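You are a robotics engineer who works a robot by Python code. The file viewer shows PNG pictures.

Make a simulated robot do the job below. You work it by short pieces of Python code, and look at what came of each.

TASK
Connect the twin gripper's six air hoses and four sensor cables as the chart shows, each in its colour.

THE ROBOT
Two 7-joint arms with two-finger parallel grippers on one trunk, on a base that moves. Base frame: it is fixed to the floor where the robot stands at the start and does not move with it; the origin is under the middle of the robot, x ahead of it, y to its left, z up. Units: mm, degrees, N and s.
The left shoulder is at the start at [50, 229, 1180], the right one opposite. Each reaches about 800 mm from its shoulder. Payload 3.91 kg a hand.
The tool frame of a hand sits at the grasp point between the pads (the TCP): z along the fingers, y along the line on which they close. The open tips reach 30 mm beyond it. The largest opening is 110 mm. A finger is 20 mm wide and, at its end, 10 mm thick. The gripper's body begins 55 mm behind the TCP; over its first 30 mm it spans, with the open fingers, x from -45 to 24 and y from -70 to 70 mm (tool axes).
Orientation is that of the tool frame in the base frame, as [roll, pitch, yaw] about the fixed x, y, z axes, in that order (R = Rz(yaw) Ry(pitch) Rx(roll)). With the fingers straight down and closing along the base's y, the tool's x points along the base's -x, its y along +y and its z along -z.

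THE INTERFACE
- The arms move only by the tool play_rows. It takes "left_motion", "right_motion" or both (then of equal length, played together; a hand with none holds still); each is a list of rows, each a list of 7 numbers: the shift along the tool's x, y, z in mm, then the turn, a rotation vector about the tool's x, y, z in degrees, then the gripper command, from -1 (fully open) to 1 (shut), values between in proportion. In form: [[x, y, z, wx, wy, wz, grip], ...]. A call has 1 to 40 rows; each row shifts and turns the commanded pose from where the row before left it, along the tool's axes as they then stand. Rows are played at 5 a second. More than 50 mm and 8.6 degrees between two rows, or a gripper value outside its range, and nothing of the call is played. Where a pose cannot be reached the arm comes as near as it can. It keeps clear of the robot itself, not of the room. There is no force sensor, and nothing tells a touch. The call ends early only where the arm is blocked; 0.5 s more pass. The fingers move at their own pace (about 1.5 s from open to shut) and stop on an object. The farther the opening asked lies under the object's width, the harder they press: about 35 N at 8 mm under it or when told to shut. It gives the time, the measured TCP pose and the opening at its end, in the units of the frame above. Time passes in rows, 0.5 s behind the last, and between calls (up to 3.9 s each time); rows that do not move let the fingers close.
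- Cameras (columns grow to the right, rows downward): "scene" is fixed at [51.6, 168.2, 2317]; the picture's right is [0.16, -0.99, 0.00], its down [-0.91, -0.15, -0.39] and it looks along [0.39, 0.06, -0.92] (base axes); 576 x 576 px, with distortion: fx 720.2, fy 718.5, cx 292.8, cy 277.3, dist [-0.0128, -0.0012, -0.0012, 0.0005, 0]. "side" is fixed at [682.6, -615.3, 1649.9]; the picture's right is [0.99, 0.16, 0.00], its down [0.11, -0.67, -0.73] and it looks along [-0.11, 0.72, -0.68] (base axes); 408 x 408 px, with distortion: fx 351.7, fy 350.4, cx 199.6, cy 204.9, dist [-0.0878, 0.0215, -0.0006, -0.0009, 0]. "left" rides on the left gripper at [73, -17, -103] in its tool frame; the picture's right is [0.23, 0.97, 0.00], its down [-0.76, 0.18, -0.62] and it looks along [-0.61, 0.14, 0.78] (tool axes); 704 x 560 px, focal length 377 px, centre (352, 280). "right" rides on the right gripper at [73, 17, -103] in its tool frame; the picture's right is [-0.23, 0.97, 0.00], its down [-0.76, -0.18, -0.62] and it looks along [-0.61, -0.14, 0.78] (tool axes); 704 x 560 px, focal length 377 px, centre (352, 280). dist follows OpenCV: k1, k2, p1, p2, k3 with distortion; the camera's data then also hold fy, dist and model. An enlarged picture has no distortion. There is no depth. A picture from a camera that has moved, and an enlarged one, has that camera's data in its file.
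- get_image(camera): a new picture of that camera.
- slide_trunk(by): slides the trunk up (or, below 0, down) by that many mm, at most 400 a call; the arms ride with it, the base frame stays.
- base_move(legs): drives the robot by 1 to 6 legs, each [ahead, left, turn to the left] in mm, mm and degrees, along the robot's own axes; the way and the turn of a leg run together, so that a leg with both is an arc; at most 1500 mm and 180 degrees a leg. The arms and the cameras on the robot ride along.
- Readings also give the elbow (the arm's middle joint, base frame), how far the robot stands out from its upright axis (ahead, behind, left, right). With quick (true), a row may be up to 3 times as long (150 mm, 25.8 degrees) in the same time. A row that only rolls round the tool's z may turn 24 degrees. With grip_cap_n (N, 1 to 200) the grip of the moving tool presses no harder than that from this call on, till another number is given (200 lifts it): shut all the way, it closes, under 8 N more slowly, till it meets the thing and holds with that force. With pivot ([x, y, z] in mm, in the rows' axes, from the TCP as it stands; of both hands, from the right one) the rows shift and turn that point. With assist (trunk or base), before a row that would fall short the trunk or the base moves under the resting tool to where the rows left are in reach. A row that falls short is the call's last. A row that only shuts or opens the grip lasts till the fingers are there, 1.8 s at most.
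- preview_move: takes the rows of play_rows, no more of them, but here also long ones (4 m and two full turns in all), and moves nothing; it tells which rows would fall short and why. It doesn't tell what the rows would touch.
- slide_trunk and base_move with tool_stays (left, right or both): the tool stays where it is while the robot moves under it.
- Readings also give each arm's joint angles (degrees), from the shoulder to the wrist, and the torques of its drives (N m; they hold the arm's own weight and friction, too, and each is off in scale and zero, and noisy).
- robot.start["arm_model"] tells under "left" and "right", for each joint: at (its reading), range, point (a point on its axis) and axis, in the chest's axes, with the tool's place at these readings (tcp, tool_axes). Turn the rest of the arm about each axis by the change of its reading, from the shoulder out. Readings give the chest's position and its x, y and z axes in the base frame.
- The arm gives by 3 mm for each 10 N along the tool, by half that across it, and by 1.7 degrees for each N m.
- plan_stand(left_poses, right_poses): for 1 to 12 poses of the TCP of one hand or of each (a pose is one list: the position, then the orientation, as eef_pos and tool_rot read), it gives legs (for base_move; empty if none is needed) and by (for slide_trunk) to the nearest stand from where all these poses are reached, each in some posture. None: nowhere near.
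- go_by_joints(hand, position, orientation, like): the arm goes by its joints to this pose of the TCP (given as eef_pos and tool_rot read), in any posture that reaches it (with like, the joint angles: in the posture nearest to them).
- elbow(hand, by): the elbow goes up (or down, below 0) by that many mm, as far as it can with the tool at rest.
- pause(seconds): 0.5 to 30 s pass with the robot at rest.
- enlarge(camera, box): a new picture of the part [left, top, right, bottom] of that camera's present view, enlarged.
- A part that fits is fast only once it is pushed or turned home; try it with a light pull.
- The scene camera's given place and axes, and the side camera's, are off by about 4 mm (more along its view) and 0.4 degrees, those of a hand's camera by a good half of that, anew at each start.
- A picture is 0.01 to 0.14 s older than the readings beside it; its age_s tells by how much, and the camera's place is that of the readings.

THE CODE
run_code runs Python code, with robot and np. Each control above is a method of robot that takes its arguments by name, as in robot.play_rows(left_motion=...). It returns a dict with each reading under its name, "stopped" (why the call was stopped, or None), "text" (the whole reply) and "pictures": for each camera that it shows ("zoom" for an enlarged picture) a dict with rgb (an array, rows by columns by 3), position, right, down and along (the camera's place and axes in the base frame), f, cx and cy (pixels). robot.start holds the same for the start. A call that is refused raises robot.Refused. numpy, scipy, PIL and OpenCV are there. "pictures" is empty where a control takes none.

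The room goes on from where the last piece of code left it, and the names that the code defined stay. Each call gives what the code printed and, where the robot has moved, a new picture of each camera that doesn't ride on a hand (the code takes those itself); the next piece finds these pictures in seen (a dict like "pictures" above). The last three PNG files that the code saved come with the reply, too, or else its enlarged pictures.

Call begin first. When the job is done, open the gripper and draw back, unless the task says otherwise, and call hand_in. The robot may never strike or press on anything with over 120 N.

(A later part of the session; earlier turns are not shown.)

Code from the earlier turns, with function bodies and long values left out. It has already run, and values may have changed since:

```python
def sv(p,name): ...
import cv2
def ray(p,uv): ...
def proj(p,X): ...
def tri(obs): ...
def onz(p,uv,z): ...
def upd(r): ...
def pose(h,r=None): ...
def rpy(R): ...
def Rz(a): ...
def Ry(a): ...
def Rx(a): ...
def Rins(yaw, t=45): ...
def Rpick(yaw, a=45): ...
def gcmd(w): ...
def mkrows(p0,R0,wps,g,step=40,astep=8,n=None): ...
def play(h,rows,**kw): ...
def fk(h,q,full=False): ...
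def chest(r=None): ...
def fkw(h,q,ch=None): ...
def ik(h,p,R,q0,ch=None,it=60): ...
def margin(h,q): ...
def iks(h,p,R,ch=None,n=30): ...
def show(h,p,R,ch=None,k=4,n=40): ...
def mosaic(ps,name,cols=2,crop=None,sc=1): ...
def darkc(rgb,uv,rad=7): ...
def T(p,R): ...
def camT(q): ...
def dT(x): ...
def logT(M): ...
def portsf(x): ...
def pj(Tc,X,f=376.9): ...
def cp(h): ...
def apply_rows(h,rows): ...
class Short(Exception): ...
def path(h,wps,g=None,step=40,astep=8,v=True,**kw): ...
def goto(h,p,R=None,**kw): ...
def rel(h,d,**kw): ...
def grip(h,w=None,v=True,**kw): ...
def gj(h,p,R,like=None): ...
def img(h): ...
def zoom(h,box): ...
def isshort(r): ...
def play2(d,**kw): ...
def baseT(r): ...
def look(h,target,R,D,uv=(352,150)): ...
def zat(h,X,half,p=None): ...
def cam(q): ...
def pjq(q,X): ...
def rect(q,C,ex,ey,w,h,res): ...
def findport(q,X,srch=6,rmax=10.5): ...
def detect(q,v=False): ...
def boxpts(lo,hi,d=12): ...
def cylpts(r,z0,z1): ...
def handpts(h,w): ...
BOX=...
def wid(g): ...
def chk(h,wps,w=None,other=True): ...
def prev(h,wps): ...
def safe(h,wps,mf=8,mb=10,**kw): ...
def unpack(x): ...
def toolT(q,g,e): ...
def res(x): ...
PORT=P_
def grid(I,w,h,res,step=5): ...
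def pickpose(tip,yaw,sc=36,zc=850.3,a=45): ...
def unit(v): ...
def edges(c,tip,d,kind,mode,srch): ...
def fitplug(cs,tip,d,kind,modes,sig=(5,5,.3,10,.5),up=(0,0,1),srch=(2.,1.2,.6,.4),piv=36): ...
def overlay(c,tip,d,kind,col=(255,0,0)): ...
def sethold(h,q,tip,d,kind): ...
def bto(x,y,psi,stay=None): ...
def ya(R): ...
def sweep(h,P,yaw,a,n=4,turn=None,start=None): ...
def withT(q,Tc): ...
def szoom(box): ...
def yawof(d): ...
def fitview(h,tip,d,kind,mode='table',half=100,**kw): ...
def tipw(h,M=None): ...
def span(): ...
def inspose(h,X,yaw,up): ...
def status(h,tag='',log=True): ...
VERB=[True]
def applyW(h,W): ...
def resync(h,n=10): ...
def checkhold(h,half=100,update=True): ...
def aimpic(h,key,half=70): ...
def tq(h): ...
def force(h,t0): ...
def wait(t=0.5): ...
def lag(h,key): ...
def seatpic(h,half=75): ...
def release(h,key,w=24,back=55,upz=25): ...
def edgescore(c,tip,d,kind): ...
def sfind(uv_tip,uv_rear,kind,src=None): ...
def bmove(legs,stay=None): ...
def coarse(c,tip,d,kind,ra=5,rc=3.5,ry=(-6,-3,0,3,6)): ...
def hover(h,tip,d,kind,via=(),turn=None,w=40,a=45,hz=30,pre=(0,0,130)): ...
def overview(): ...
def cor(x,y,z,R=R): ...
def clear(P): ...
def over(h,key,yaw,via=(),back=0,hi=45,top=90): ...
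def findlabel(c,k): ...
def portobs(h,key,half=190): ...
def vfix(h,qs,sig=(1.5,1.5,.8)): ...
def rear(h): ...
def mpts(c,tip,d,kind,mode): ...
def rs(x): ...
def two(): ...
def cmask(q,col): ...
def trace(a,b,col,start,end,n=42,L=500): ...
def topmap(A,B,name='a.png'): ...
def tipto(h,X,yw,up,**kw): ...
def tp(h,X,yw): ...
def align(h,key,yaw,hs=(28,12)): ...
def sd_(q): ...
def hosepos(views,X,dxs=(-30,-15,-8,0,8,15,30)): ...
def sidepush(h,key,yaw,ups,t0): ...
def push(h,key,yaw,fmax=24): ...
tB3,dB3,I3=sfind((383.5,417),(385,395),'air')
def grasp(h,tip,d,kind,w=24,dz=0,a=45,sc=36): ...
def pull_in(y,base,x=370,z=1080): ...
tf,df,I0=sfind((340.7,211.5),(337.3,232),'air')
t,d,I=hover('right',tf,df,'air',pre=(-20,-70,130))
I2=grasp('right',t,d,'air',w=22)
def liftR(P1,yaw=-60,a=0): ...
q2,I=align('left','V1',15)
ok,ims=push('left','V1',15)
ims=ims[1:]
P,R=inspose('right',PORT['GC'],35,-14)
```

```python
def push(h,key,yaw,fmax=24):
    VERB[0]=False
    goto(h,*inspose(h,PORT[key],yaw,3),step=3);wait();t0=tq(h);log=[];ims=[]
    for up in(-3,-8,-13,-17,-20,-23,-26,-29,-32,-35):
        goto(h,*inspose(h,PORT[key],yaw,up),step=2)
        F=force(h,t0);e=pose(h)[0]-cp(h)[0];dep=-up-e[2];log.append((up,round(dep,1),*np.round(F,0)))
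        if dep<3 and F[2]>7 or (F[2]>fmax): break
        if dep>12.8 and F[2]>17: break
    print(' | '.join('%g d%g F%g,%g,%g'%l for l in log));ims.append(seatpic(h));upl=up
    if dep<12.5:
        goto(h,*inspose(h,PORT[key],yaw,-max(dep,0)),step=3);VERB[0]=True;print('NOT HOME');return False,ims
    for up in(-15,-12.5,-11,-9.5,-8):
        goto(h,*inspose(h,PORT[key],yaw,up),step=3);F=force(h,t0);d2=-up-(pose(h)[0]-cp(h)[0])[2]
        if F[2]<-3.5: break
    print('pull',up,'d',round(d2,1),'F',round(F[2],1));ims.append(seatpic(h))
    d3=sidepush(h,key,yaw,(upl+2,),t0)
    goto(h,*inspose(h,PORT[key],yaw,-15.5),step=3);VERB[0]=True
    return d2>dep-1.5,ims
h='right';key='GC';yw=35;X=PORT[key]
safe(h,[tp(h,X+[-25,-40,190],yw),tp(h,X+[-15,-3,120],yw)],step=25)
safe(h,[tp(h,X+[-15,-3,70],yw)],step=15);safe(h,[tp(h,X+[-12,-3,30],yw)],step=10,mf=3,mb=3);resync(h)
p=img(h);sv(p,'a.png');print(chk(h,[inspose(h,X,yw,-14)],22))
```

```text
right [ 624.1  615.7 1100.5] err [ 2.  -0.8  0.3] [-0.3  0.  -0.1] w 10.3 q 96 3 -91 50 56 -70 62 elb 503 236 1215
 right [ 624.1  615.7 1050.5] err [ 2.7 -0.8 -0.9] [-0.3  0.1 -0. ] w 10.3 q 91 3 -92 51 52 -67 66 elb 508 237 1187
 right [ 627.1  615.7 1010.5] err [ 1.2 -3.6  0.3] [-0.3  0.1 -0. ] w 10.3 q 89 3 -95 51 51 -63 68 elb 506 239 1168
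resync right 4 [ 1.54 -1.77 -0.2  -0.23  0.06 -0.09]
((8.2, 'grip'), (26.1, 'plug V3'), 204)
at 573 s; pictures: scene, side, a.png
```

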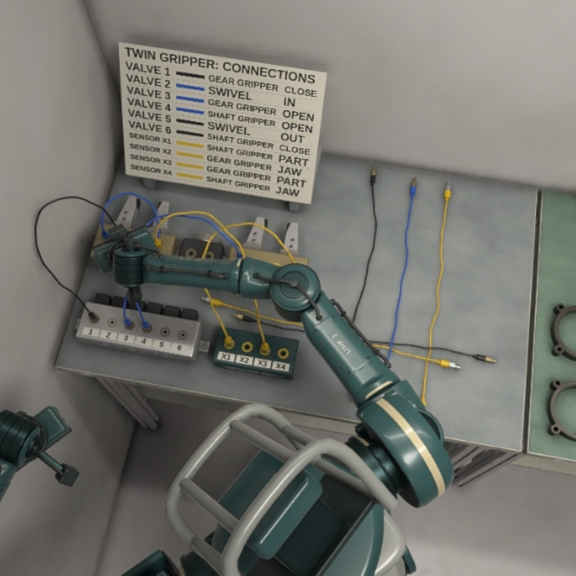

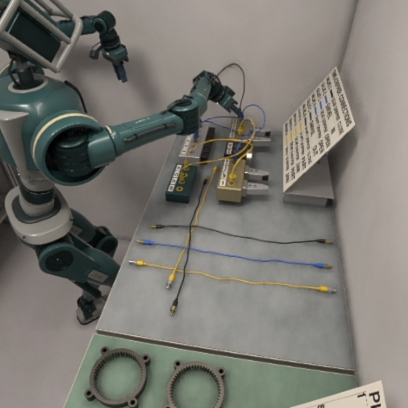

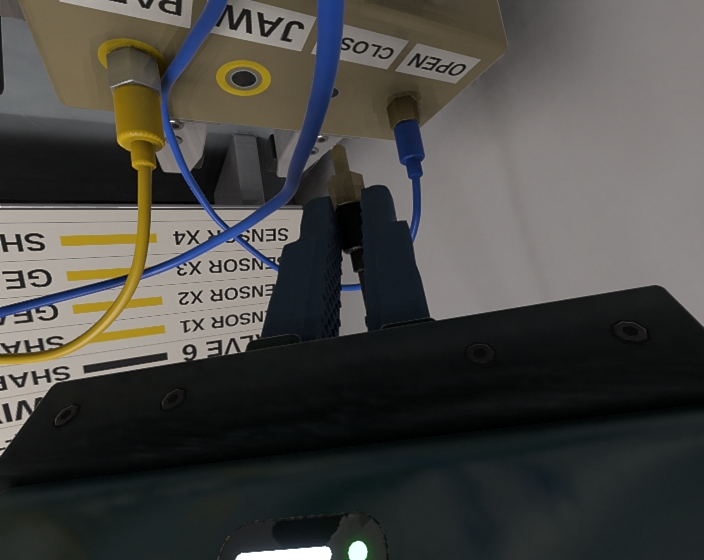

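```python
q2,I=align(h,key,yw,(24,12))
mosaic([q2,I],'a.png',sc=.7)
```

```text
hold check free [ 0.71  0.4  -1.86  0.9   1.35] 0.015 tied [0.09 0.57 0.   0.28 0.03] 0.039
vfix ['LGO GJ', 'LGO GJ LGJ'] [1.66 0.1  0.84] sd [0.21 0.09 0.18] cost 4.1
vfix ['LGO GJ'] [-0.34  0.66 -0.25] sd [0.22 0.09 0.15] cost 1.1
at 577 s; pictures: scene, side, a.png
```

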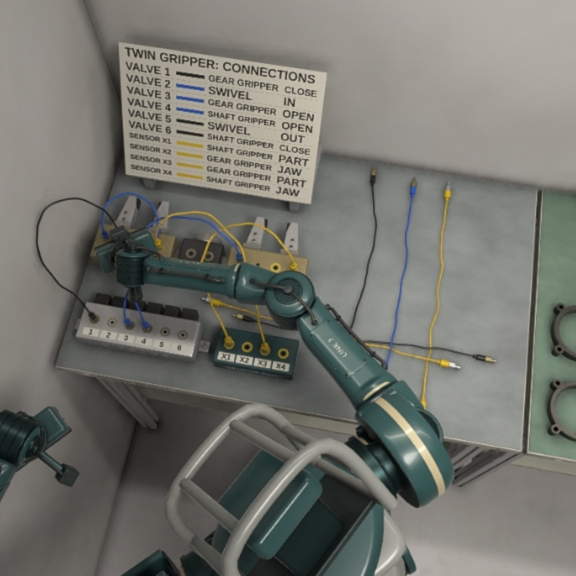

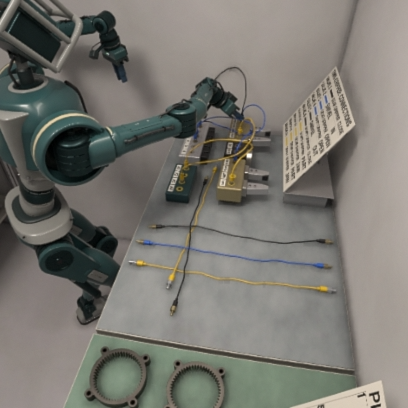

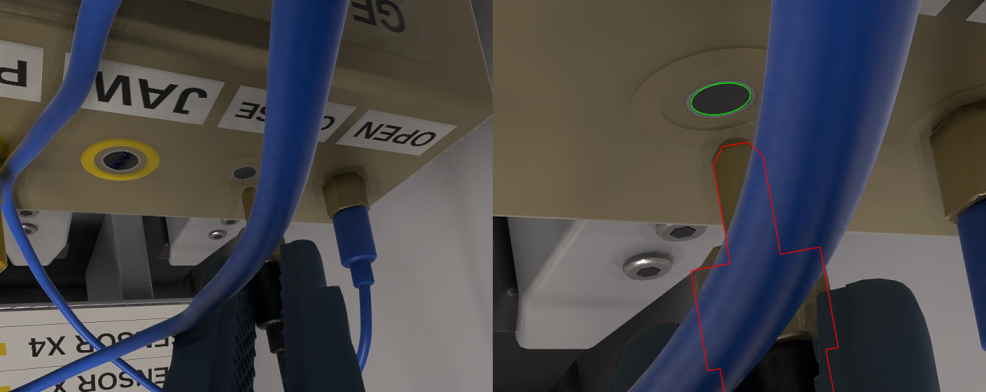

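```python
ok,ims=push(h,key,yw)
ims=ims[1:]
if ok:
    release(h,key,w=22,back=30,upz=45);ims.append(zat(h,PORT[key]+[0,0,20],110,cam(img(h)))['rgb'])
    P,R=cp(h);safe(h,[(P+[-5,-5,60],R),(P+[-20,-40,140],R)],step=15,mf=3,mb=3)
    safe(h,[([590,350,1160],Rins(45,35)),([560,120,1140],Rins(60,25))])
mosaic(ims,'a.png',cols=2,sc=.5);overview()
```

```text
-3 d3.4 F-1,0,2 | -8 d4.7 F-1,1,6 | -13 d9 F-1,1,9 | -17 d10.2 F-1,-0,13 | -20 d12.9 F-1,0,11 | -23 d13.1 F-1,-1,15 | -26 d13.2 F-1,-3,19
pull -11 d 12.6 F -5.1
-24 d13.1 F14
 right [ 614.3  601.8 1010.1] err [-0.3  0.1 -0.7] [ 0.3 -0.1  0.1] w 22.5 q 88 7 -94 60 48 -66 73 elb 518 225 1168
 right [ 594.3  561.8 1150.1] err [-1.1 -1.1 -0.7] [ 0.2 -0.3  0.1] w 22.5 q 103 13 -90 73 58 -80 70 elb 536 187 1247
 right [ 560.  120. 1140.] err [-2.5 -0.5 -2.4] [ 0.1 -0.3  0. ] w 22.5 q 106 98 -72 136 102 -91 24 elb 483 -219 1180
at 595 s; pictures: scene, side, a.png, b.png
```

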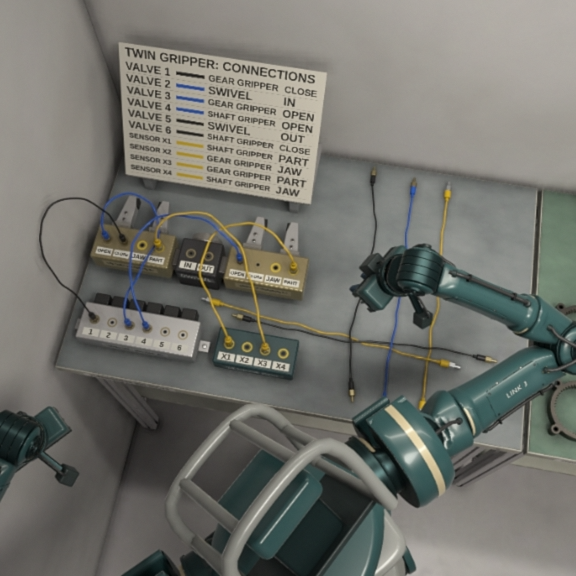

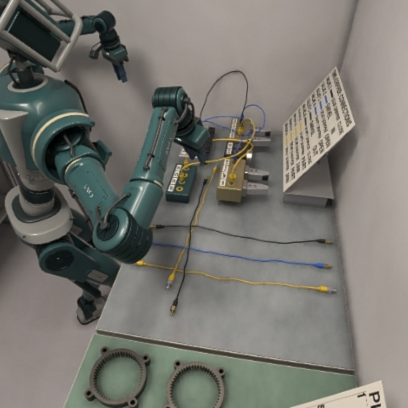

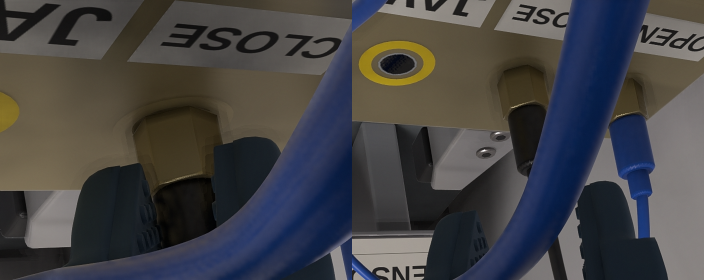

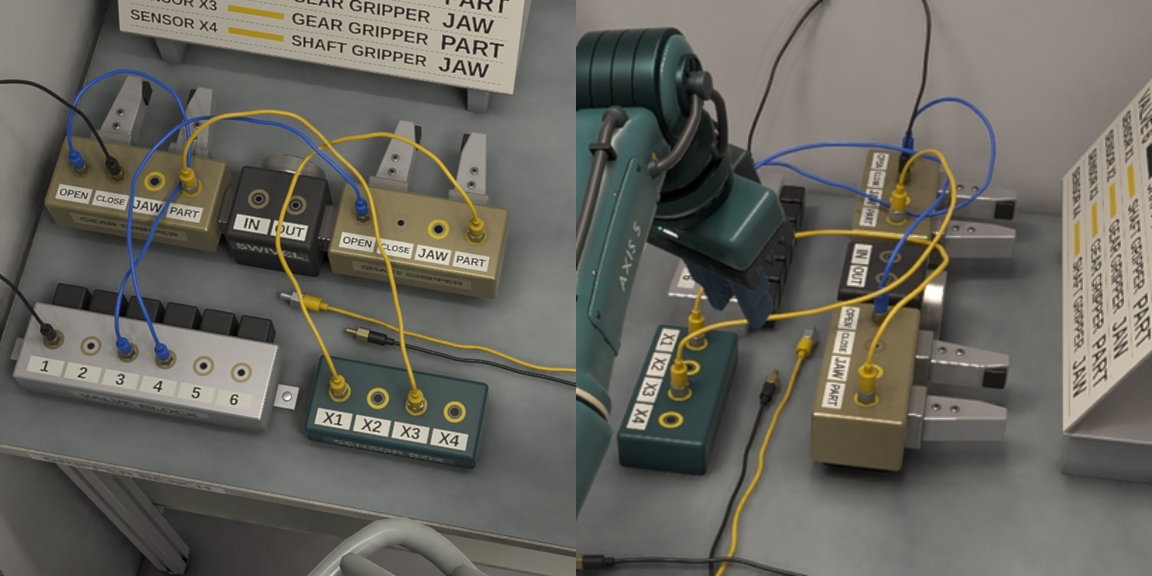

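```python
bto(50,50,0)
t,d,I=hover('left',tB3,dB3,'air',w=40)
I2=grasp('left',t,d,'air',w=23)
mosaic([I,I2],'a.png',sc=.45)
pull_in(70,(80,50,30))
sv(szoom([320,160,476,316]),'b.png')
```

```text
base [45.7, 52.8, -0.4] z 1180.5 out [427.0, 295.0, 557.0, 603.0] []
 left [ 444.7  302.3 1130. ] err [-1.6  1.1 -0.1] [ 0.1  0.  -0.3] w 21.6 q 114 63 -90 120 101 -98 62 elb 251 543 1242
 right [ 363.6 -301.3 1140. ] err [-1.8  2.3 -1.8] [-0.  -0.3 -0.1] w 22.5 q 106 98 -72 136 102 -92 24 elb 74 -488 1179
 left [ 438.5   40.6 1008.6] err [-0.1  3.3 -0.8] [ 0.4 -0.2 -0.1] w 39.6 q 89 7 -95 68 131 -106 65 elb 410 296 1167
 left [438.5  40.6 948.6] err [-1.1  2.7 -1. ] [ 0.4 -0.2 -0.1] w 39.6 q 83 6 -98 65 126 -102 61 elb 408 289 1139
 left [438.5  40.6 908.6] err [-2.1  3.5  0. ] [ 0.4 -0.2 -0.1] w 39.6 q 80 5 -101 62 124 -100 57 elb 404 282 1121
resync left 4 [-1.13  3.09 -0.77  0.29 -0.14 -0.11]
hover fit [388.2  40.2 856.2] -180.0 moved [-0.1 -0.3  0. ] res 0.026 free z -1.39
fit [388.   39.9 856.1] yaw -180.0 x [ 0.22  0.26 -0.01  0.04 -0.09] res 0.072 58
fit [388.7  40.6 856.1] yaw 179.9 x [-0.71 -0.55 -0.01 -0.14 -0.09] res 0.052 58
 free z -0.3
left width 10.5
fit [388.7  40.1 856.1] yaw 179.9 x [ 0.03 -0.12 -0.01 -0.12 -0.08] res 0.034 26
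hold left [19.09  0.2  50.86] [0.71 0.   0.71]
 left [ 370.   70. 1080.] err [ 0.9 -0.3 -1.1] [-0.4  0.1  0.1] w 10.5 q 112 22 -93 117 110 -85 95 elb 379 373 1282
base [79.1, 48.6, 30.4] z 1180.2 out [402.0, 295.0, 295.0, 603.0] []
 left [ 370.   70. 1080.] err [-0.1  0.6 -1.1] [-0.2 -0.1  0.1] w 10.5 q 110 -9 -88 100 109 -86 78 elb 290 359 1283
 right [ 526.9  -92.6 1140. ] err [-0.   1.1 -2.2] [-0.1 -0.2 -0.1] w 22.5 q 106 97 -73 135 103 -92 24 elb 377 -400 1180
 left [ 360.   85. 1010.] err [-1.4 -0.4  0. ] [-0.   0.2  0.3] w 10.5 q 97 -10 -95 91 116 -91 70 elb 307 360 1216
at 615 s; pictures: scene, side, a.png, b.png
```

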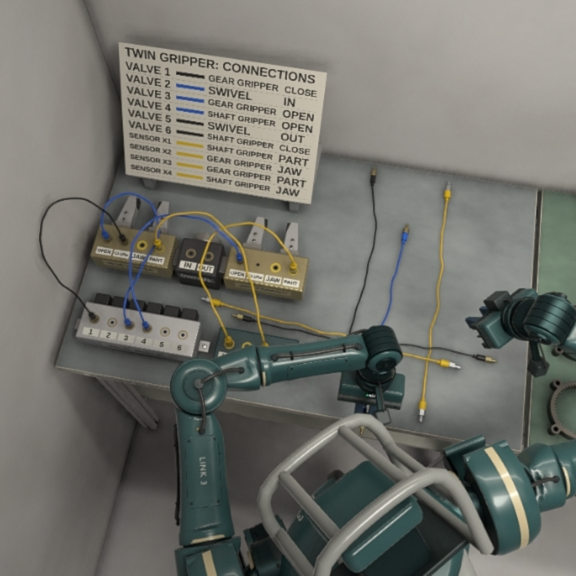

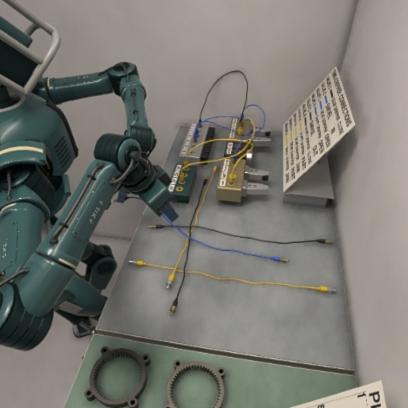

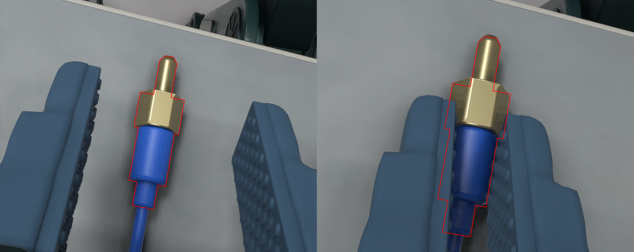

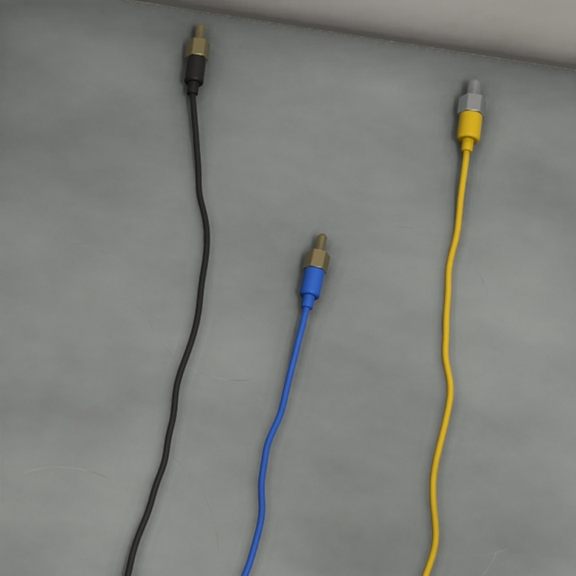

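```python
tf,df,I0=sfind((407.7,223),(403,244),'air')
t,d,I=hover('right',tf,df,'air',pre=(-20,-30,130))
I2=grasp('right',t,d,'air',w=23)
liftR([700,30,1130])
safe('left',[([360,180,1130],Rins(0,0)),([400,340,1180],Rins(15,30))],step=25);print(span())
safe('right',sweep('right',[590,230,1200],-130,-40),step=25);print(span())
bto(80,110,32)
safe('left',[([440,580,1150],Rins(10,40))],step=25);print(span())
safe('right',[([580,390,1170],Rins(50,42))],step=25);print(span())
over('left','V2',8)
q2,I3=align('left','V2',8)
mosaic([I2,q2,I3],'a.png',cols=3,sc=.5)
```

```text
plug [839.6  33.1 856.2] -5.4 score 36 res 0.06
 right [ 769.6    7.8 1008.6] err [-0.1  0.4 -2.4] [-0.2 -0.1 -0. ] w 40.7 q 92 58 -99 99 44 -75 -94 elb 519 -251 1181
 right [789.6  37.8 948.6] err [-0.6  0.8 -2.1] [-0.2 -0.2 -0.1] w 40.7 q 85 50 -100 89 40 -69 -90 elb 535 -213 1156
 right [789.6  37.8 908.6] err [ 0.1 -0.2 -1.3] [-0.1 -0.2 -0.2] w 40.7 q 81 48 -103 86 37 -65 -86 elb 535 -204 1146
resync right 4 [ 0.09  0.23 -1.8  -0.1  -0.13 -0.1 ]
hover fit [838.3  33.6 856.2] -5.0 moved [-1.3  0.5  0. ] res 0.05 free z -0.42
fit [837.7  34.2 856.2] yaw -5.0 x [-0.6   0.53  0.01 -0.01 -0.04] res 0.07 58
fit [838.1  33.9 856.2] yaw -4.8 x [ 0.41 -0.39 -0.    0.19 -0.03] res 0.03 58
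 free z -0.03
right width 10.6
fit [838.2  33.7 856.2] yaw -5.3 x [ 0.05 -0.18 -0.01 -0.34 -0.05] res 0.032 26
hold right [19.93  0.39 51.63] [0.71 0.01 0.71]
 right [ 700.   30. 1130.] err [-0.5  0.   1.1] [-0.1  0.   0.1] w 10.6 q 101 48 -82 75 93 -108 -62 elb 535 -203 1233
span 345
 left [ 400.  340. 1180.] err [-0.3 -0.6  0.3] [-0.1 -0.1  0.3] w 10.5 q 115 39 -84 119 90 -87 68 elb 119 543 1288
409
 right [ 590.  230. 1200.] err [ 1.1  1.8 -0.2] [ 0.3  0.  -0. ] w 10.6 q 106 37 -78 103 78 -80 47 elb 538 -147 1248
209
base [78.4, 106.4, 32.1] z 1176.0 out [562.0, 295.0, 468.0, 466.0] []
 left [ 390.6  411.5 1180. ] err [-2.5 -1.  -1.9] [-0.1 -0.1  0.5] w 10.5 q 116 39 -84 119 90 -87 68 elb 99 603 1289
 right [ 584.3  308.2 1200. ] err [ 0.4 -0.  -0.1] [ 0.  -0.1  0. ] w 10.6 q 106 37 -78 102 78 -80 47 elb 546 -72 1247
 left [ 440.  580. 1150.] err [-3.5  0.3 -0.8] [ 0.2 -0.1  0.6] w 10.5 q 103 55 -86 105 81 -68 32 elb 36 636 1226
296
 right [ 580.  390. 1170.] err [ 0.2  0.5 -1. ] [-0.1  0.1  0.1] w 10.6 q 102 24 -82 92 69 -76 53 elb 541 3 1244
222
 left [ 465.1  619.7 1034.9] err [-3.5  1.7 -2.2] [-0.1 -0.1  0.4] w 10.5 q 91 56 -93 100 71 -46 28 elb 32 642 1177
 left [465.1 619.7 989.9] err [-3.4 -0.  -1.7] [-0.1 -0.1  0.4] w 10.5 q 86 56 -94 99 66 -42 30 elb 30 639 1158
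resync left 4 [-3.48  0.27 -1.58 -0.03 -0.1   0.45]
seat clearance ((2.2, 'plug V3'), (52.6, 'plug V4'), 210)
span 302
hold check free [-0.47 -0.46  1.78  0.8  -0.7 ] 0.035 tied [ 0.16 -0.34  0.01  0.24  0.04] 0.035
vfix ['LV1 V2 LV2', 'V2 LV2 LV3'] [ 0.84  0.03 -1.03] sd [0.34 0.09 0.22] cost 3.2
vfix ['V2 LV2 LV3'] [ 0.49 -0.06  0.45] sd [0.35 0.09 0.22] cost 0.8
at 647 s; pictures: scene, side, a.png
```

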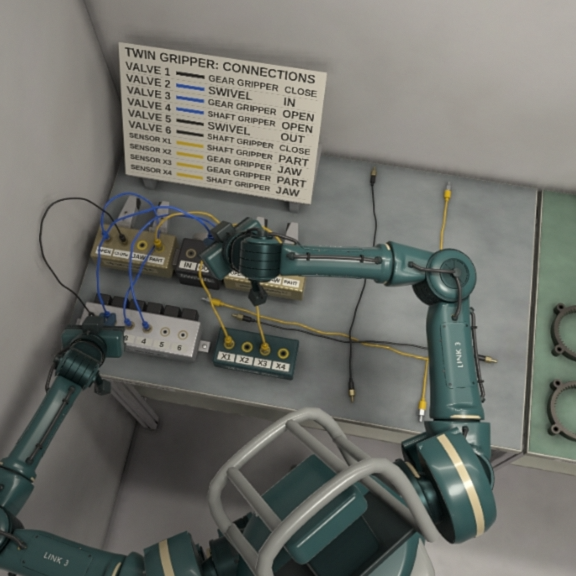

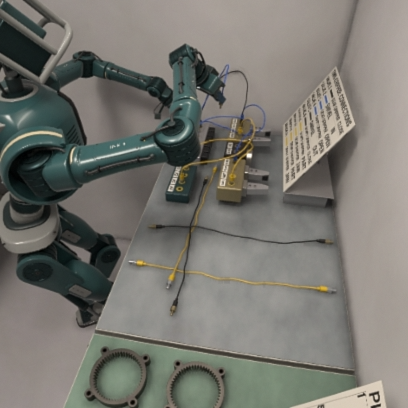

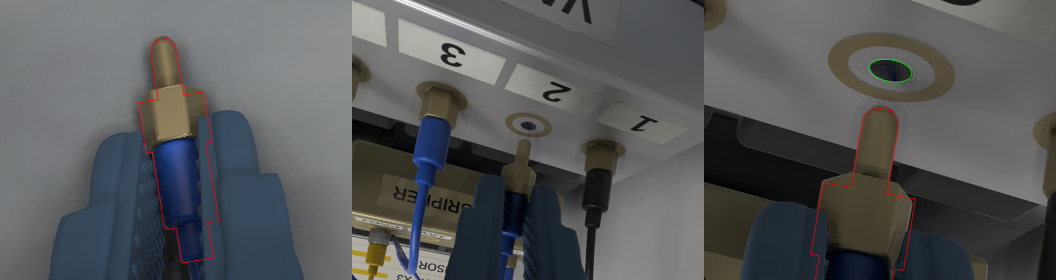

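```python
ok,ims=push('left','V2',8)
ims=ims[1:]
if ok:
    release('left','V2',w=18);ims.append(zat('left',PORT['V2']+[0,0,20],110,cam(img('left')))['rgb'])
    safe('left',[([370,590,1040],Rins(15,35)),([290,520,1130],Rins(30,10))])
    h='right';key='IN';yw=28;X=PORT[key];b=np.array([np.cos(np.radians(yw)),np.sin(np.radians(yw)),0])
    safe(h,[tp(h,X-45*b+[0,10,170],yw),tp(h,X-40*b+[0,10,90],yw)],step=20)
    safe(h,[tp(h,X-40*b+[0,10,30],yw),tp(h,X-10*b+[0,0,26],yw)],step=10,mf=3,mb=3);resync(h)
    ims.append(img(h));print(chk(h,[inspose(h,X,yw,-14)],22))
mosaic(ims,'a.png',cols=3,sc=.55);overview()
```

```text
-3 d3.2 F2,1,0 | -8 d4.9 F1,0,6 | -13 d9.4 F1,1,8 | -17 d10.6 F-1,0,11 | -20 d13.4 F-2,-0,12 | -23 d15.4 F-3,0,15 | -26 d15.5 F-4,-0,18
pull -9.5 d 14.8 F -5.5
-24 d15.1 F16
 left [410.7 611.6 954.5] err [-1.1 -1.2  0.6] [ 0.  -0.1 -0.2] w 17.6 q 79 64 -94 108 57 -38 35 elb -17 641 1148
 left [ 290.  520. 1130.] err [-1.9 -0.6  0.3] [ 0.  -0.  -0.3] w 17.6 q 108 60 -83 120 101 -100 59 elb 6 636 1232
 right [ 599.5  467.2 1071.1] err [ 0.6 -0.8 -1. ] [-0.1 -0.1  0. ] w 10.6 q 96 4 -93 71 52 -76 76 elb 506 108 1202
 right [ 626.   471.3 1007.1] err [ 1.2  0.1 -1.3] [-0.2 -0.2  0. ] w 10.6 q 89 3 -96 65 48 -69 76 elb 507 109 1169
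resync right 4 [ 0.67 -0.16 -0.87 -0.09 -0.09  0.04]
((8.7, 'grip'), (32.0, 'plug SO'), 125)
at 668 s; pictures: scene, side, a.png, b.png
```

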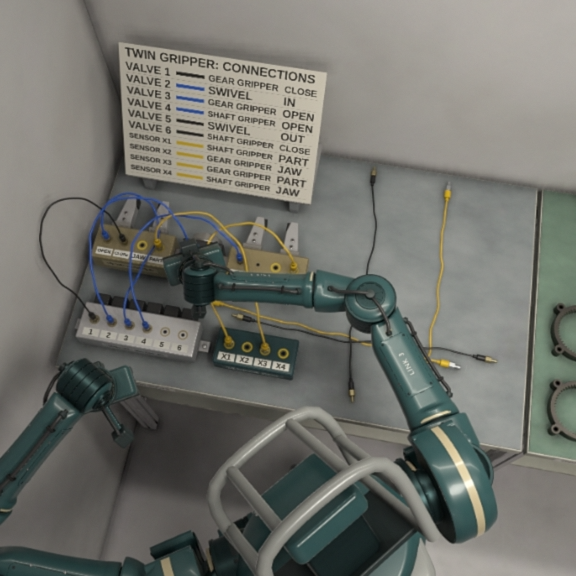

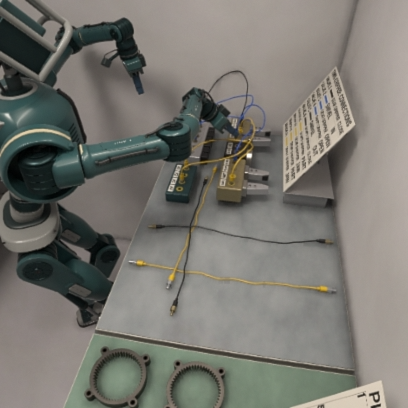

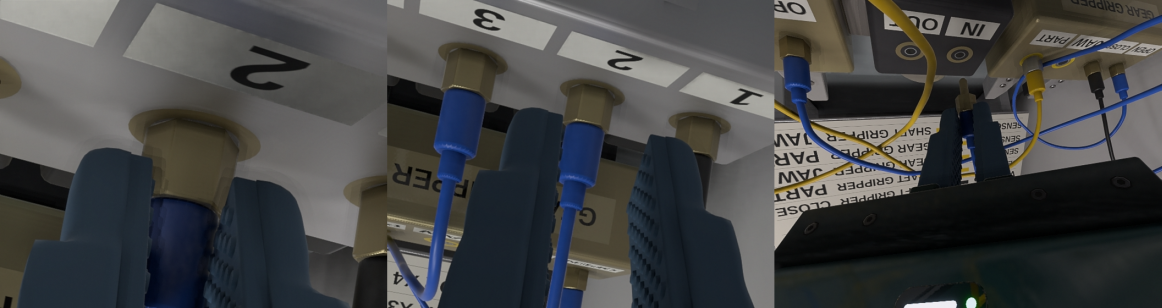

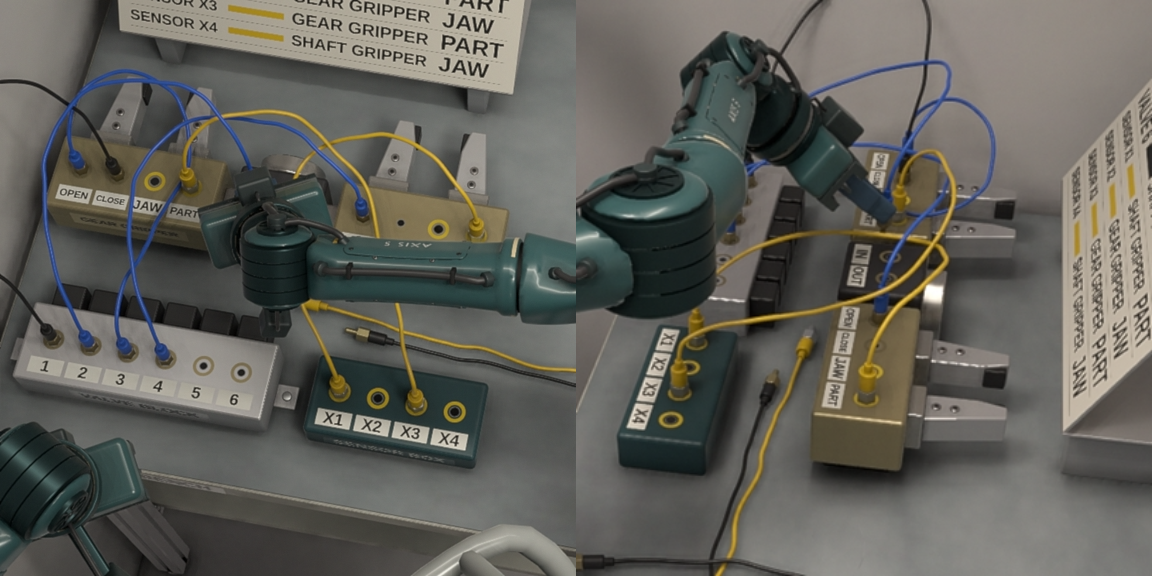

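```python
q2,I=align(h,key,yw,(24,12))
mosaic([q2,I],'a.png',sc=.7)
```

```text
hold check free [-2.04 -0.48  5.84 -1.02 -2.68] 0.025 tied [ 0.07 -0.33  0.01 -0.37  0.03] 0.089
vfix ['IN LIN OUT', 'LIN'] [0.15 0.24 0.12] sd [0.42 0.24 0.34] cost 0.6
vfix ['LIN LOUT'] [0.1  0.26 0.27] sd [0.35 0.13 0.27] cost 0.2
at 672 s; pictures: scene, side, a.png
```

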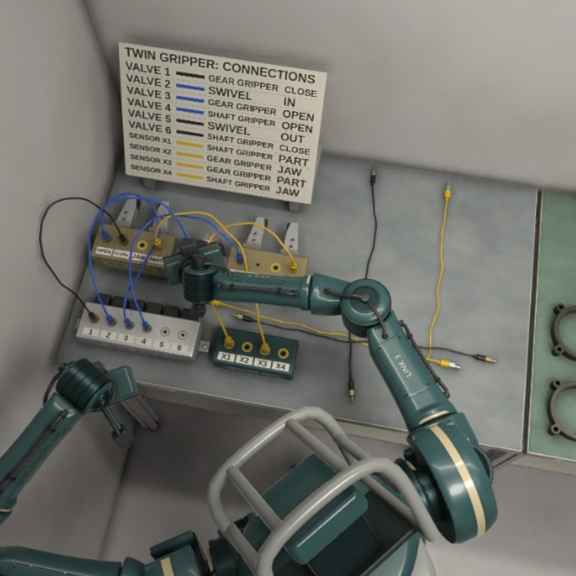

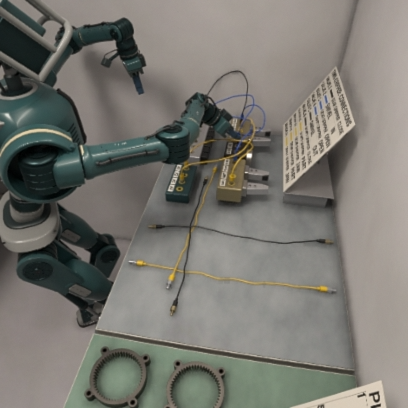

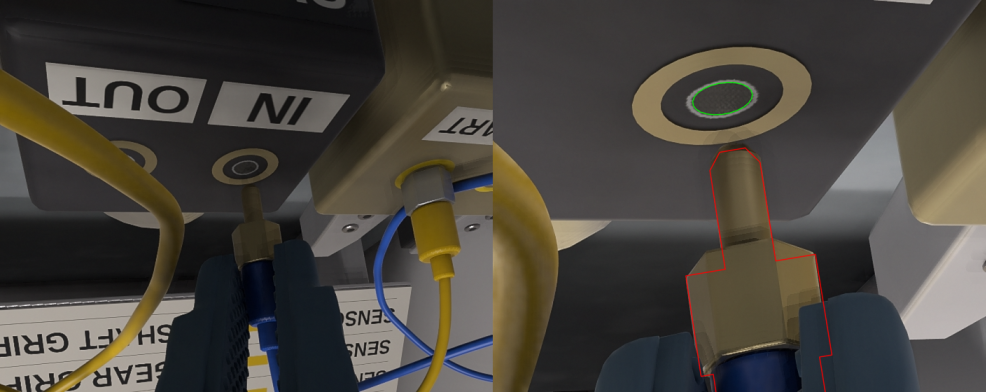

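```python
ok,ims=push(h,key,yw)
ims=ims[1:]
if ok:
    release(h,key,w=22,back=40,upz=40);ims.append(zat(h,PORT[key]+[0,0,20],110,cam(img(h)))['rgb'])
    P,R=cp(h);safe(h,[(P+[-8,0,60],R),(P+[-15,-20,140],R)],step=15,mf=3,mb=3)
    safe(h,[([590,250,1160],Rins(45,30)),([570,0,1130],Rins(50,25))])
mosaic(ims,'a.png',cols=2,sc=.5);overview()
tK2,dK2,I2=sfind((351.5,402),(351,380),'air')
```

```text
-3 d1.3 F1,1,0 | -8 d4.5 F-0,-1,5 | -13 d7.2 F2,0,7 | -17 d10.8 F-0,-2,12 | -20 d13.9 F-0,-1,11 | -23 d15.1 F-1,-3,15 | -26 d15.3 F-1,-3,19
pull -11 d 14.4 F -4.9
-24 d14.3 F15
 right [ 599.4  457.4 1005.7] err [-0.2 -0.3 -0.1] [ 0.2  0.3 -0.1] w 22.4 q 88 6 -96 74 45 -73 81 elb 516 101 1170
 right [ 584.4  437.4 1145.7] err [ 0.8 -0.7 -0.2] [0.3 0.2 0.1] w 22.4 q 102 9 -87 79 57 -85 75 elb 515 79 1242
 right [ 570.    0. 1130.] err [-0.6 -1.7 -0.9] [0.3 0.1 0.2] w 22.4 q 96 94 -70 129 99 -87 19 elb 407 -320 1189
plug [408.3 105.7 856.2] -171.3 score 35 res 0.17
at 691 s; pictures: scene, side, a.png, b.png
```

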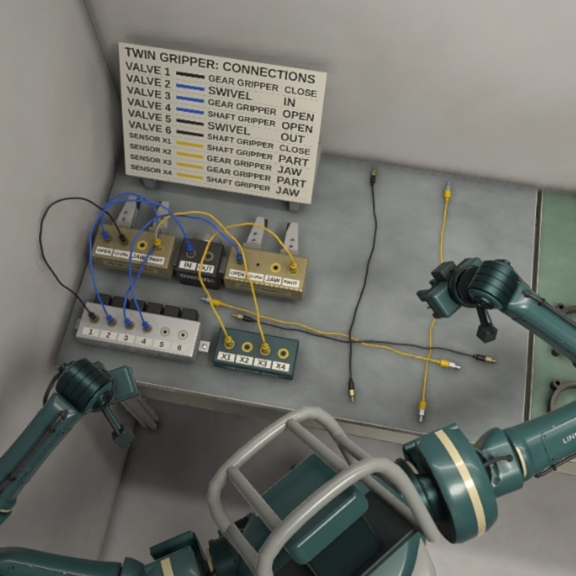

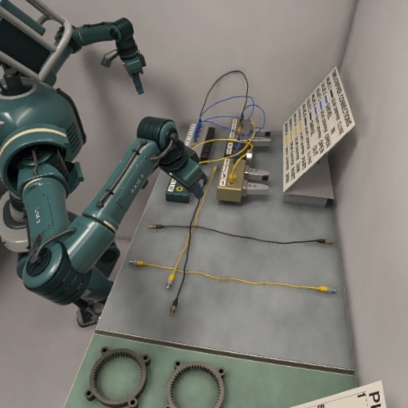

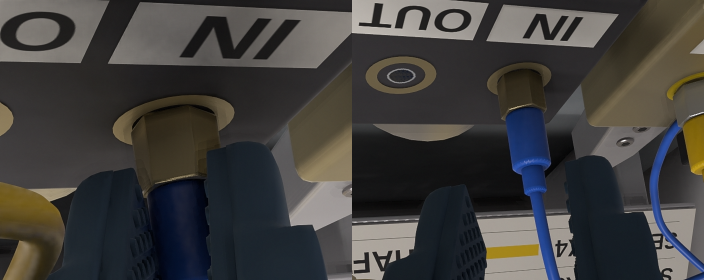

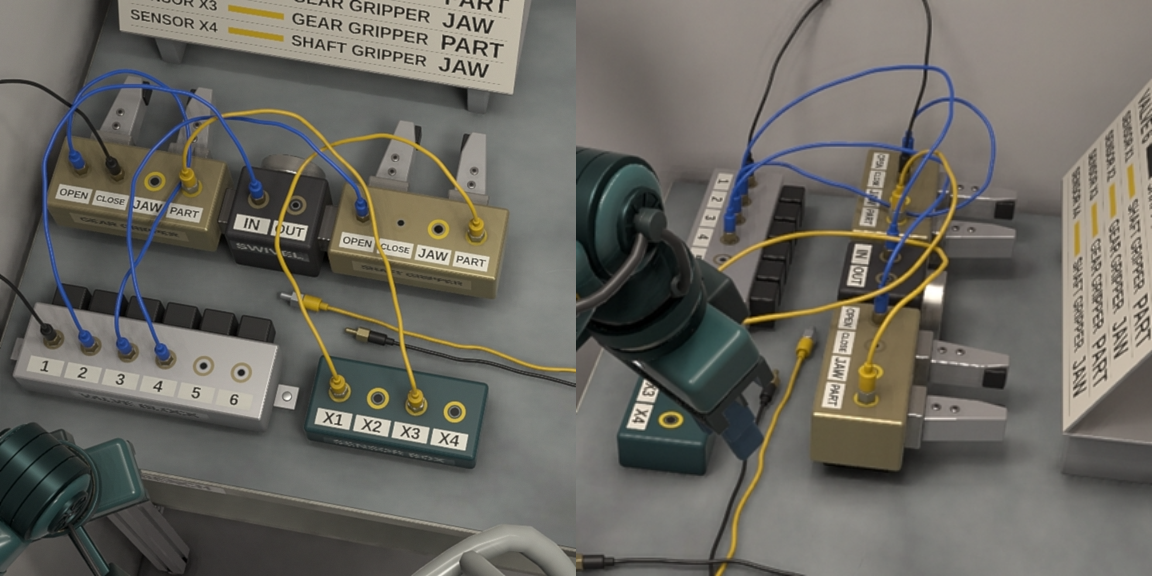

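```python
bto(50,100,0)
t,d,I=hover('left',tK2,dK2,'air',w=40,via=[(np.array([410,260,1120.]),Rins(0,0))])
I2=grasp('left',t,d,'air',w=23)
mosaic([I,I2],'a.png',sc=.4)
pull_in(120,(80,90,31))
sv(cv2 and {'rgb':cv2.resize(szoom([320,160,476,316])['rgb'],(390,390))},'b.png')
```

```text
base [53.1, 98.5, -0.4] z 1182.5 out [428.0, 295.0, 550.0, 602.0] []
 left [ 447.5  335.9 1130. ] err [-3.1 -0.   0.2] [-0.  -0.  -0.3] w 17.6 q 108 60 -84 120 100 -99 59 elb 268 590 1238
 right [ 407.6 -253.3 1130. ] err [-2.4 -2.  -1.3] [0.2 0.1 0.1] w 22.4 q 96 93 -70 129 99 -87 19 elb 100 -439 1192
 left [ 457.8  113.3 1008.6] err [-3.1  0.2 -0.9] [ 0.2 -0.3 -0.2] w 39.6 q 87 12 -92 69 130 -104 70 elb 408 372 1166
 left [457.8 113.3 948.6] err [-3.2  0.  -0.3] [ 0.   0.4 -0.2] w 39.6 q 81 11 -94 66 125 -101 65 elb 406 367 1132
 left [457.8 113.3 908.6] err [-2.5 -0.4 -1.1] [ 0.1  0.3 -0.4] w 39.6 q 77 9 -96 62 122 -99 62 elb 401 363 1110
resync left 4 [-3.2   0.06 -0.54  0.07  0.04 -0.24]
hover fit [409.3 102.7 856.2] -168.3 moved [ 1.  -2.9  0. ] res 0.069 free z -1.96
fit [409.8 103.  856.2] yaw -168.4 x [-0.56 -0.11 -0.03 -0.1  -0.03] res 0.103 58
fit [409.1 102.8 856.1] yaw -168.3 x [ 0.79  0.07 -0.03  0.03 -0.06] res 0.097 58
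 free z -3.06
left width 10.7
fit [409.3 102.7 856.1] yaw -168.2 x [-0.17  0.06 -0.01  0.16 -0.06] res 0.046 26
hold left [19.99 -0.16 51.8 ] [ 0.71 -0.    0.71]
 left [ 370.  120. 1080.] err [ 1.5  0.6 -0.9] [-0.2  0.2  0. ] w 10.7 q 107 21 -89 117 108 -89 96 elb 385 421 1270
base [80.3, 92.1, 31.4] z 1183.9 out [408.0, 295.0, 295.0, 602.0] []
 left [ 370.  120. 1080.] err [-2.1  1.9 -0. ] [-0.1 -0.   0.4] w 10.7 q 106 -8 -86 100 106 -89 78 elb 283 411 1269
 right [ 569.1  -27.  1130. ] err [-1.6 -1.3 -1.3] [0.2 0.1 0.2] w 22.4 q 96 94 -70 129 99 -87 19 elb 400 -346 1187
 left [ 360.  135. 1010.] err [-1.   1.2  1. ] [-0.2 -0.1  0.5] w 10.7 q 94 -9 -93 91 113 -94 69 elb 298 413 1206
at 711 s; pictures: scene, side, a.png, b.png
```

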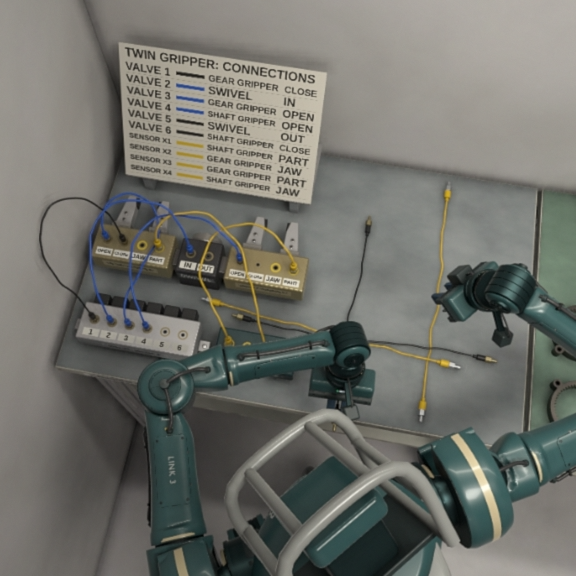

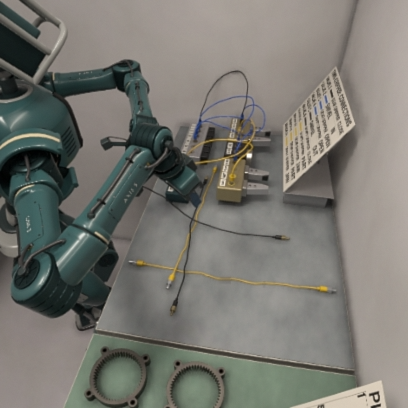

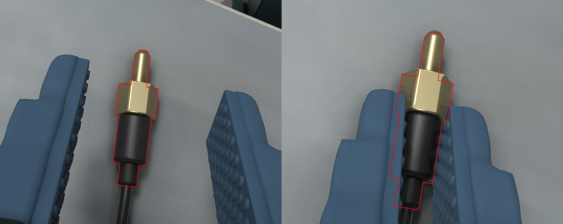

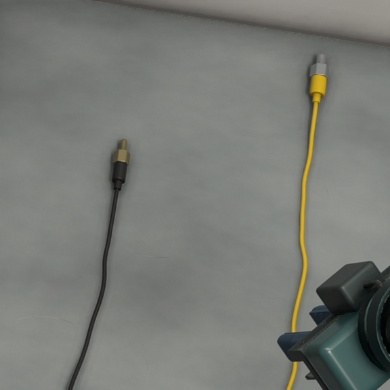

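```python
tf,df,I0=sfind((369.7,215.5),(366.7,236),'air')
t,d,I=hover('right',tf,df,'air',pre=(-20,-30,130))
I2=grasp('right',t,d,'air',w=23)
liftR([700,80,1130])
safe('left',[([360,220,1130],Rins(0,0)),([400,380,1180],Rins(15,30))],step=25);print(span())
safe('right',sweep('right',[600,280,1190],-130,-40),step=25);print(span())
safe('left',[([430,490,1120],Rins(10,40))],step=25);print(span())
over('left','V5',10)
q2,I3=align('left','V5',10)
mosaic([I2,q2,I3],'a.png',cols=3,sc=.5)
```

```text
plug [845.5 120.5 856.2] -0.2 score 31 res 0.1
 right [ 775.4   90.7 1008.6] err [-3.4 -1.8  0.1] [ 0.2 -0.   0.3] w 40.6 q 86 55 -93 97 42 -73 -98 elb 531 -190 1177
 right [795.4 120.7 948.6] err [-2.2  0.6 -0.5] [ 0.1  0.1 -0.3] w 40.6 q 80 47 -94 85 38 -68 -95 elb 541 -147 1144
 right [795.4 120.7 908.6] err [-3.4 -0.1 -0.9] [ 0.1  0.1 -0.2] w 40.6 q 76 46 -94 83 35 -65 -93 elb 540 -145 1123
resync right 4 [-2.69 -0.29 -0.56  0.15  0.06  0.07]
hover fit [844.7 120.7 856.2] -0.1 moved [-0.8  0.2  0. ] res 0.062 free z -1.43
fit [845.1 121.3 856.2] yaw 0.4 x [ 0.37  0.32 -0.01  0.52 -0.01] res 0.042 58
fit [844.5 121.2 856.2] yaw 0.5 x [-0.63 -0.16 -0.    0.02  0.  ] res 0.039 58
 free z -0.05
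right width 10.7
fit [844.5 121.3 856.2] yaw 0.3 x [-0.01  0.04  0.01 -0.11  0.05] res 0.037 26
hold right [19.2   0.03 50.81] [0.71 0.   0.71]
 right [ 700.   80. 1130.] err [ 0.1 -1.7  0. ] [ 0.  0. -0.] w 10.6 q 100 49 -79 76 92 -109 -60 elb 537 -159 1223
span 347
 left [ 400.  380. 1180.] err [-2.2  2.9 -0.8] [0.2 0.  0.3] w 10.7 q 110 37 -79 118 88 -91 66 elb 122 583 1274
401
 right [ 600.  280. 1190.] err [-0.6 -1.4  0.3] [ 0.3 -0.1  0. ] w 11.0 q 103 38 -78 102 75 -79 47 elb 548 -98 1244
213
 left [ 430.  490. 1120.] err [-3.5  2.4 -0.4] [-0.3  0.3  0.5] w 10.7 q 98 53 -83 117 73 -71 46 elb 51 620 1211
265
 left [ 462.9  505.1 1036.2] err [-5.2  2.2 -0.9] [0.1 0.1 0.6] w 10.7 q 88 52 -89 114 55 -58 50 elb 57 617 1172
 left [462.9 505.1 991.2] err [-3.1  2.2 -1.6] [0.  0.1 0.5] w 10.7 q 82 52 -90 113 48 -54 53 elb 59 615 1151
resync left 6 [-3.85  2.31 -0.73 -0.1   0.05  0.43]
seat clearance ((6.6, 'plug V4'), (64.1, 'valve'), 227)
span 321
hold check free [ 0.41 -0.51 -0.73  0.57  0.84] 0.017 tied [ 0.21 -0.29  0.01  0.2   0.05] 0.018
vfix ['LV4 V5 LV5 V6', 'LV4 V5 V6'] [ 0.33  0.03 -0.21] sd [0.2  0.06 0.14] cost 3.5
vfix ['LV4 V5 V6 LV6'] [-0.43  0.17  0.14] sd [0.23 0.07 0.15] cost 2.0
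at 741 s; pictures: scene, side, a.png
```

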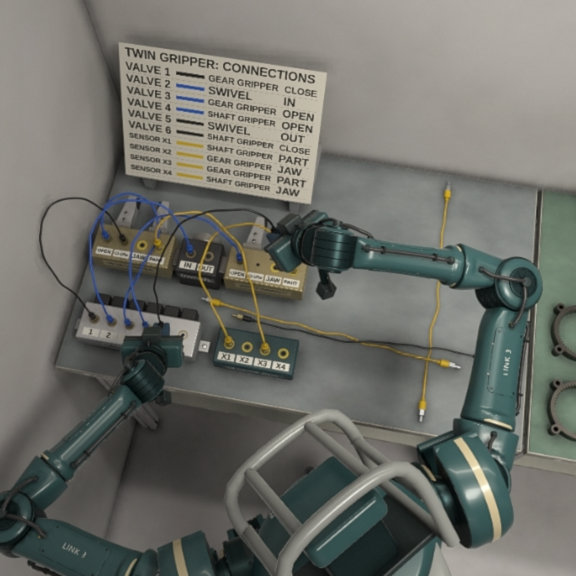

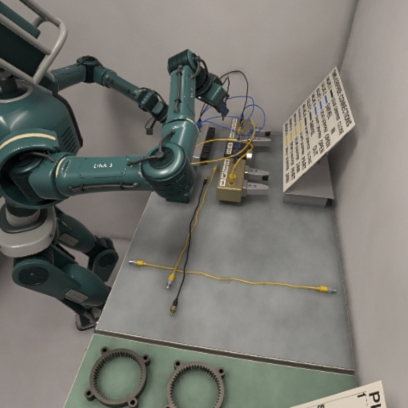

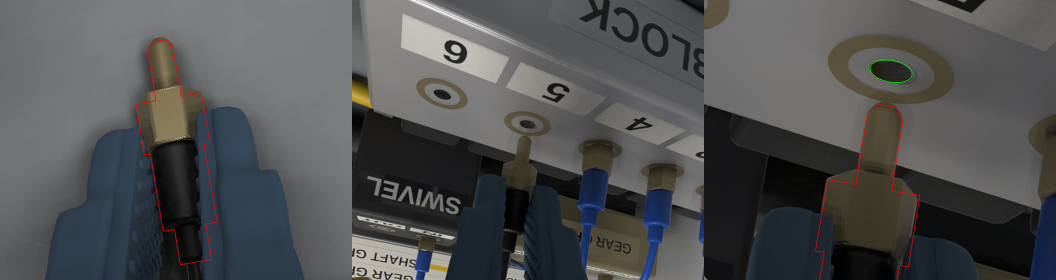

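```python
ok,ims=push('left','V5',10)
ims=ims[1:]
if ok:
    release('left','V5',w=20);ims.append(zat('left',PORT['V5']+[0,0,20],110,cam(img('left')))['rgb'])
    safe('left',[([370,500,1040],Rins(15,35)),([290,520,1130],Rins(30,10))])
    h='right';key='OUT';yw=25;X=PORT[key]
    safe(h,[tp(h,[605,415,1110],yw),tp(h,[610,420,1030],yw)],step=20)
    safe(h,[tp(h,[612,422,962],yw),tp(h,X+[-8,-4,26],yw)],step=10,mf=3,mb=3);resync(h)
    ims.append(img(h));print(chk(h,[inspose(h,X,yw,-14)],22))
mosaic(ims,'a.png',cols=3,sc=.55);overview()
```

```text
-3 d2.9 F-1,0,3 | -8 d6.4 F-2,0,5 | -13 d8.8 F-2,-1,9 | -17 d9.8 F-4,-0,14 | -20 d14 F-3,-0,13 | -23 d14.1 F-3,-0,16 | -26 d14.3 F-5,0,21
pull -9.5 d 14.5 F -5.8
-24 d15.0 F16
 left [408.8 494.9 955.9] err [ 1.7 -0.1 -1.7] [-0.2  0.1 -0.2] w 20.7 q 75 59 -92 122 38 -52 58 elb 20 620 1136
 left [ 290.  520. 1130.] err [-0.5  0.2 -0.9] [-0.1 -0.  -0.3] w 20.7 q 106 62 -81 118 99 -101 55 elb -2 620 1223
 right [ 589.7  410.6 1079.5] err [ 0.  -0.5  1.1] [ 0.1 -0.1 -0.1] w 10.6 q 96 9 -92 81 51 -82 82 elb 517 58 1215
 right [ 625.5  435.1 1006. ] err [-0.6 -1.2  2.4] [ 0.1 -0.1 -0.1] w 10.6 q 88 4 -95 68 46 -72 79 elb 508 76 1172
resync right 9 [-0.01 -0.55  0.83  0.12 -0.02 -0.01]
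((7.7, 'grip'), (33.3, 'plug X1'), 133)
at 763 s; pictures: scene, side, a.png, b.png
```

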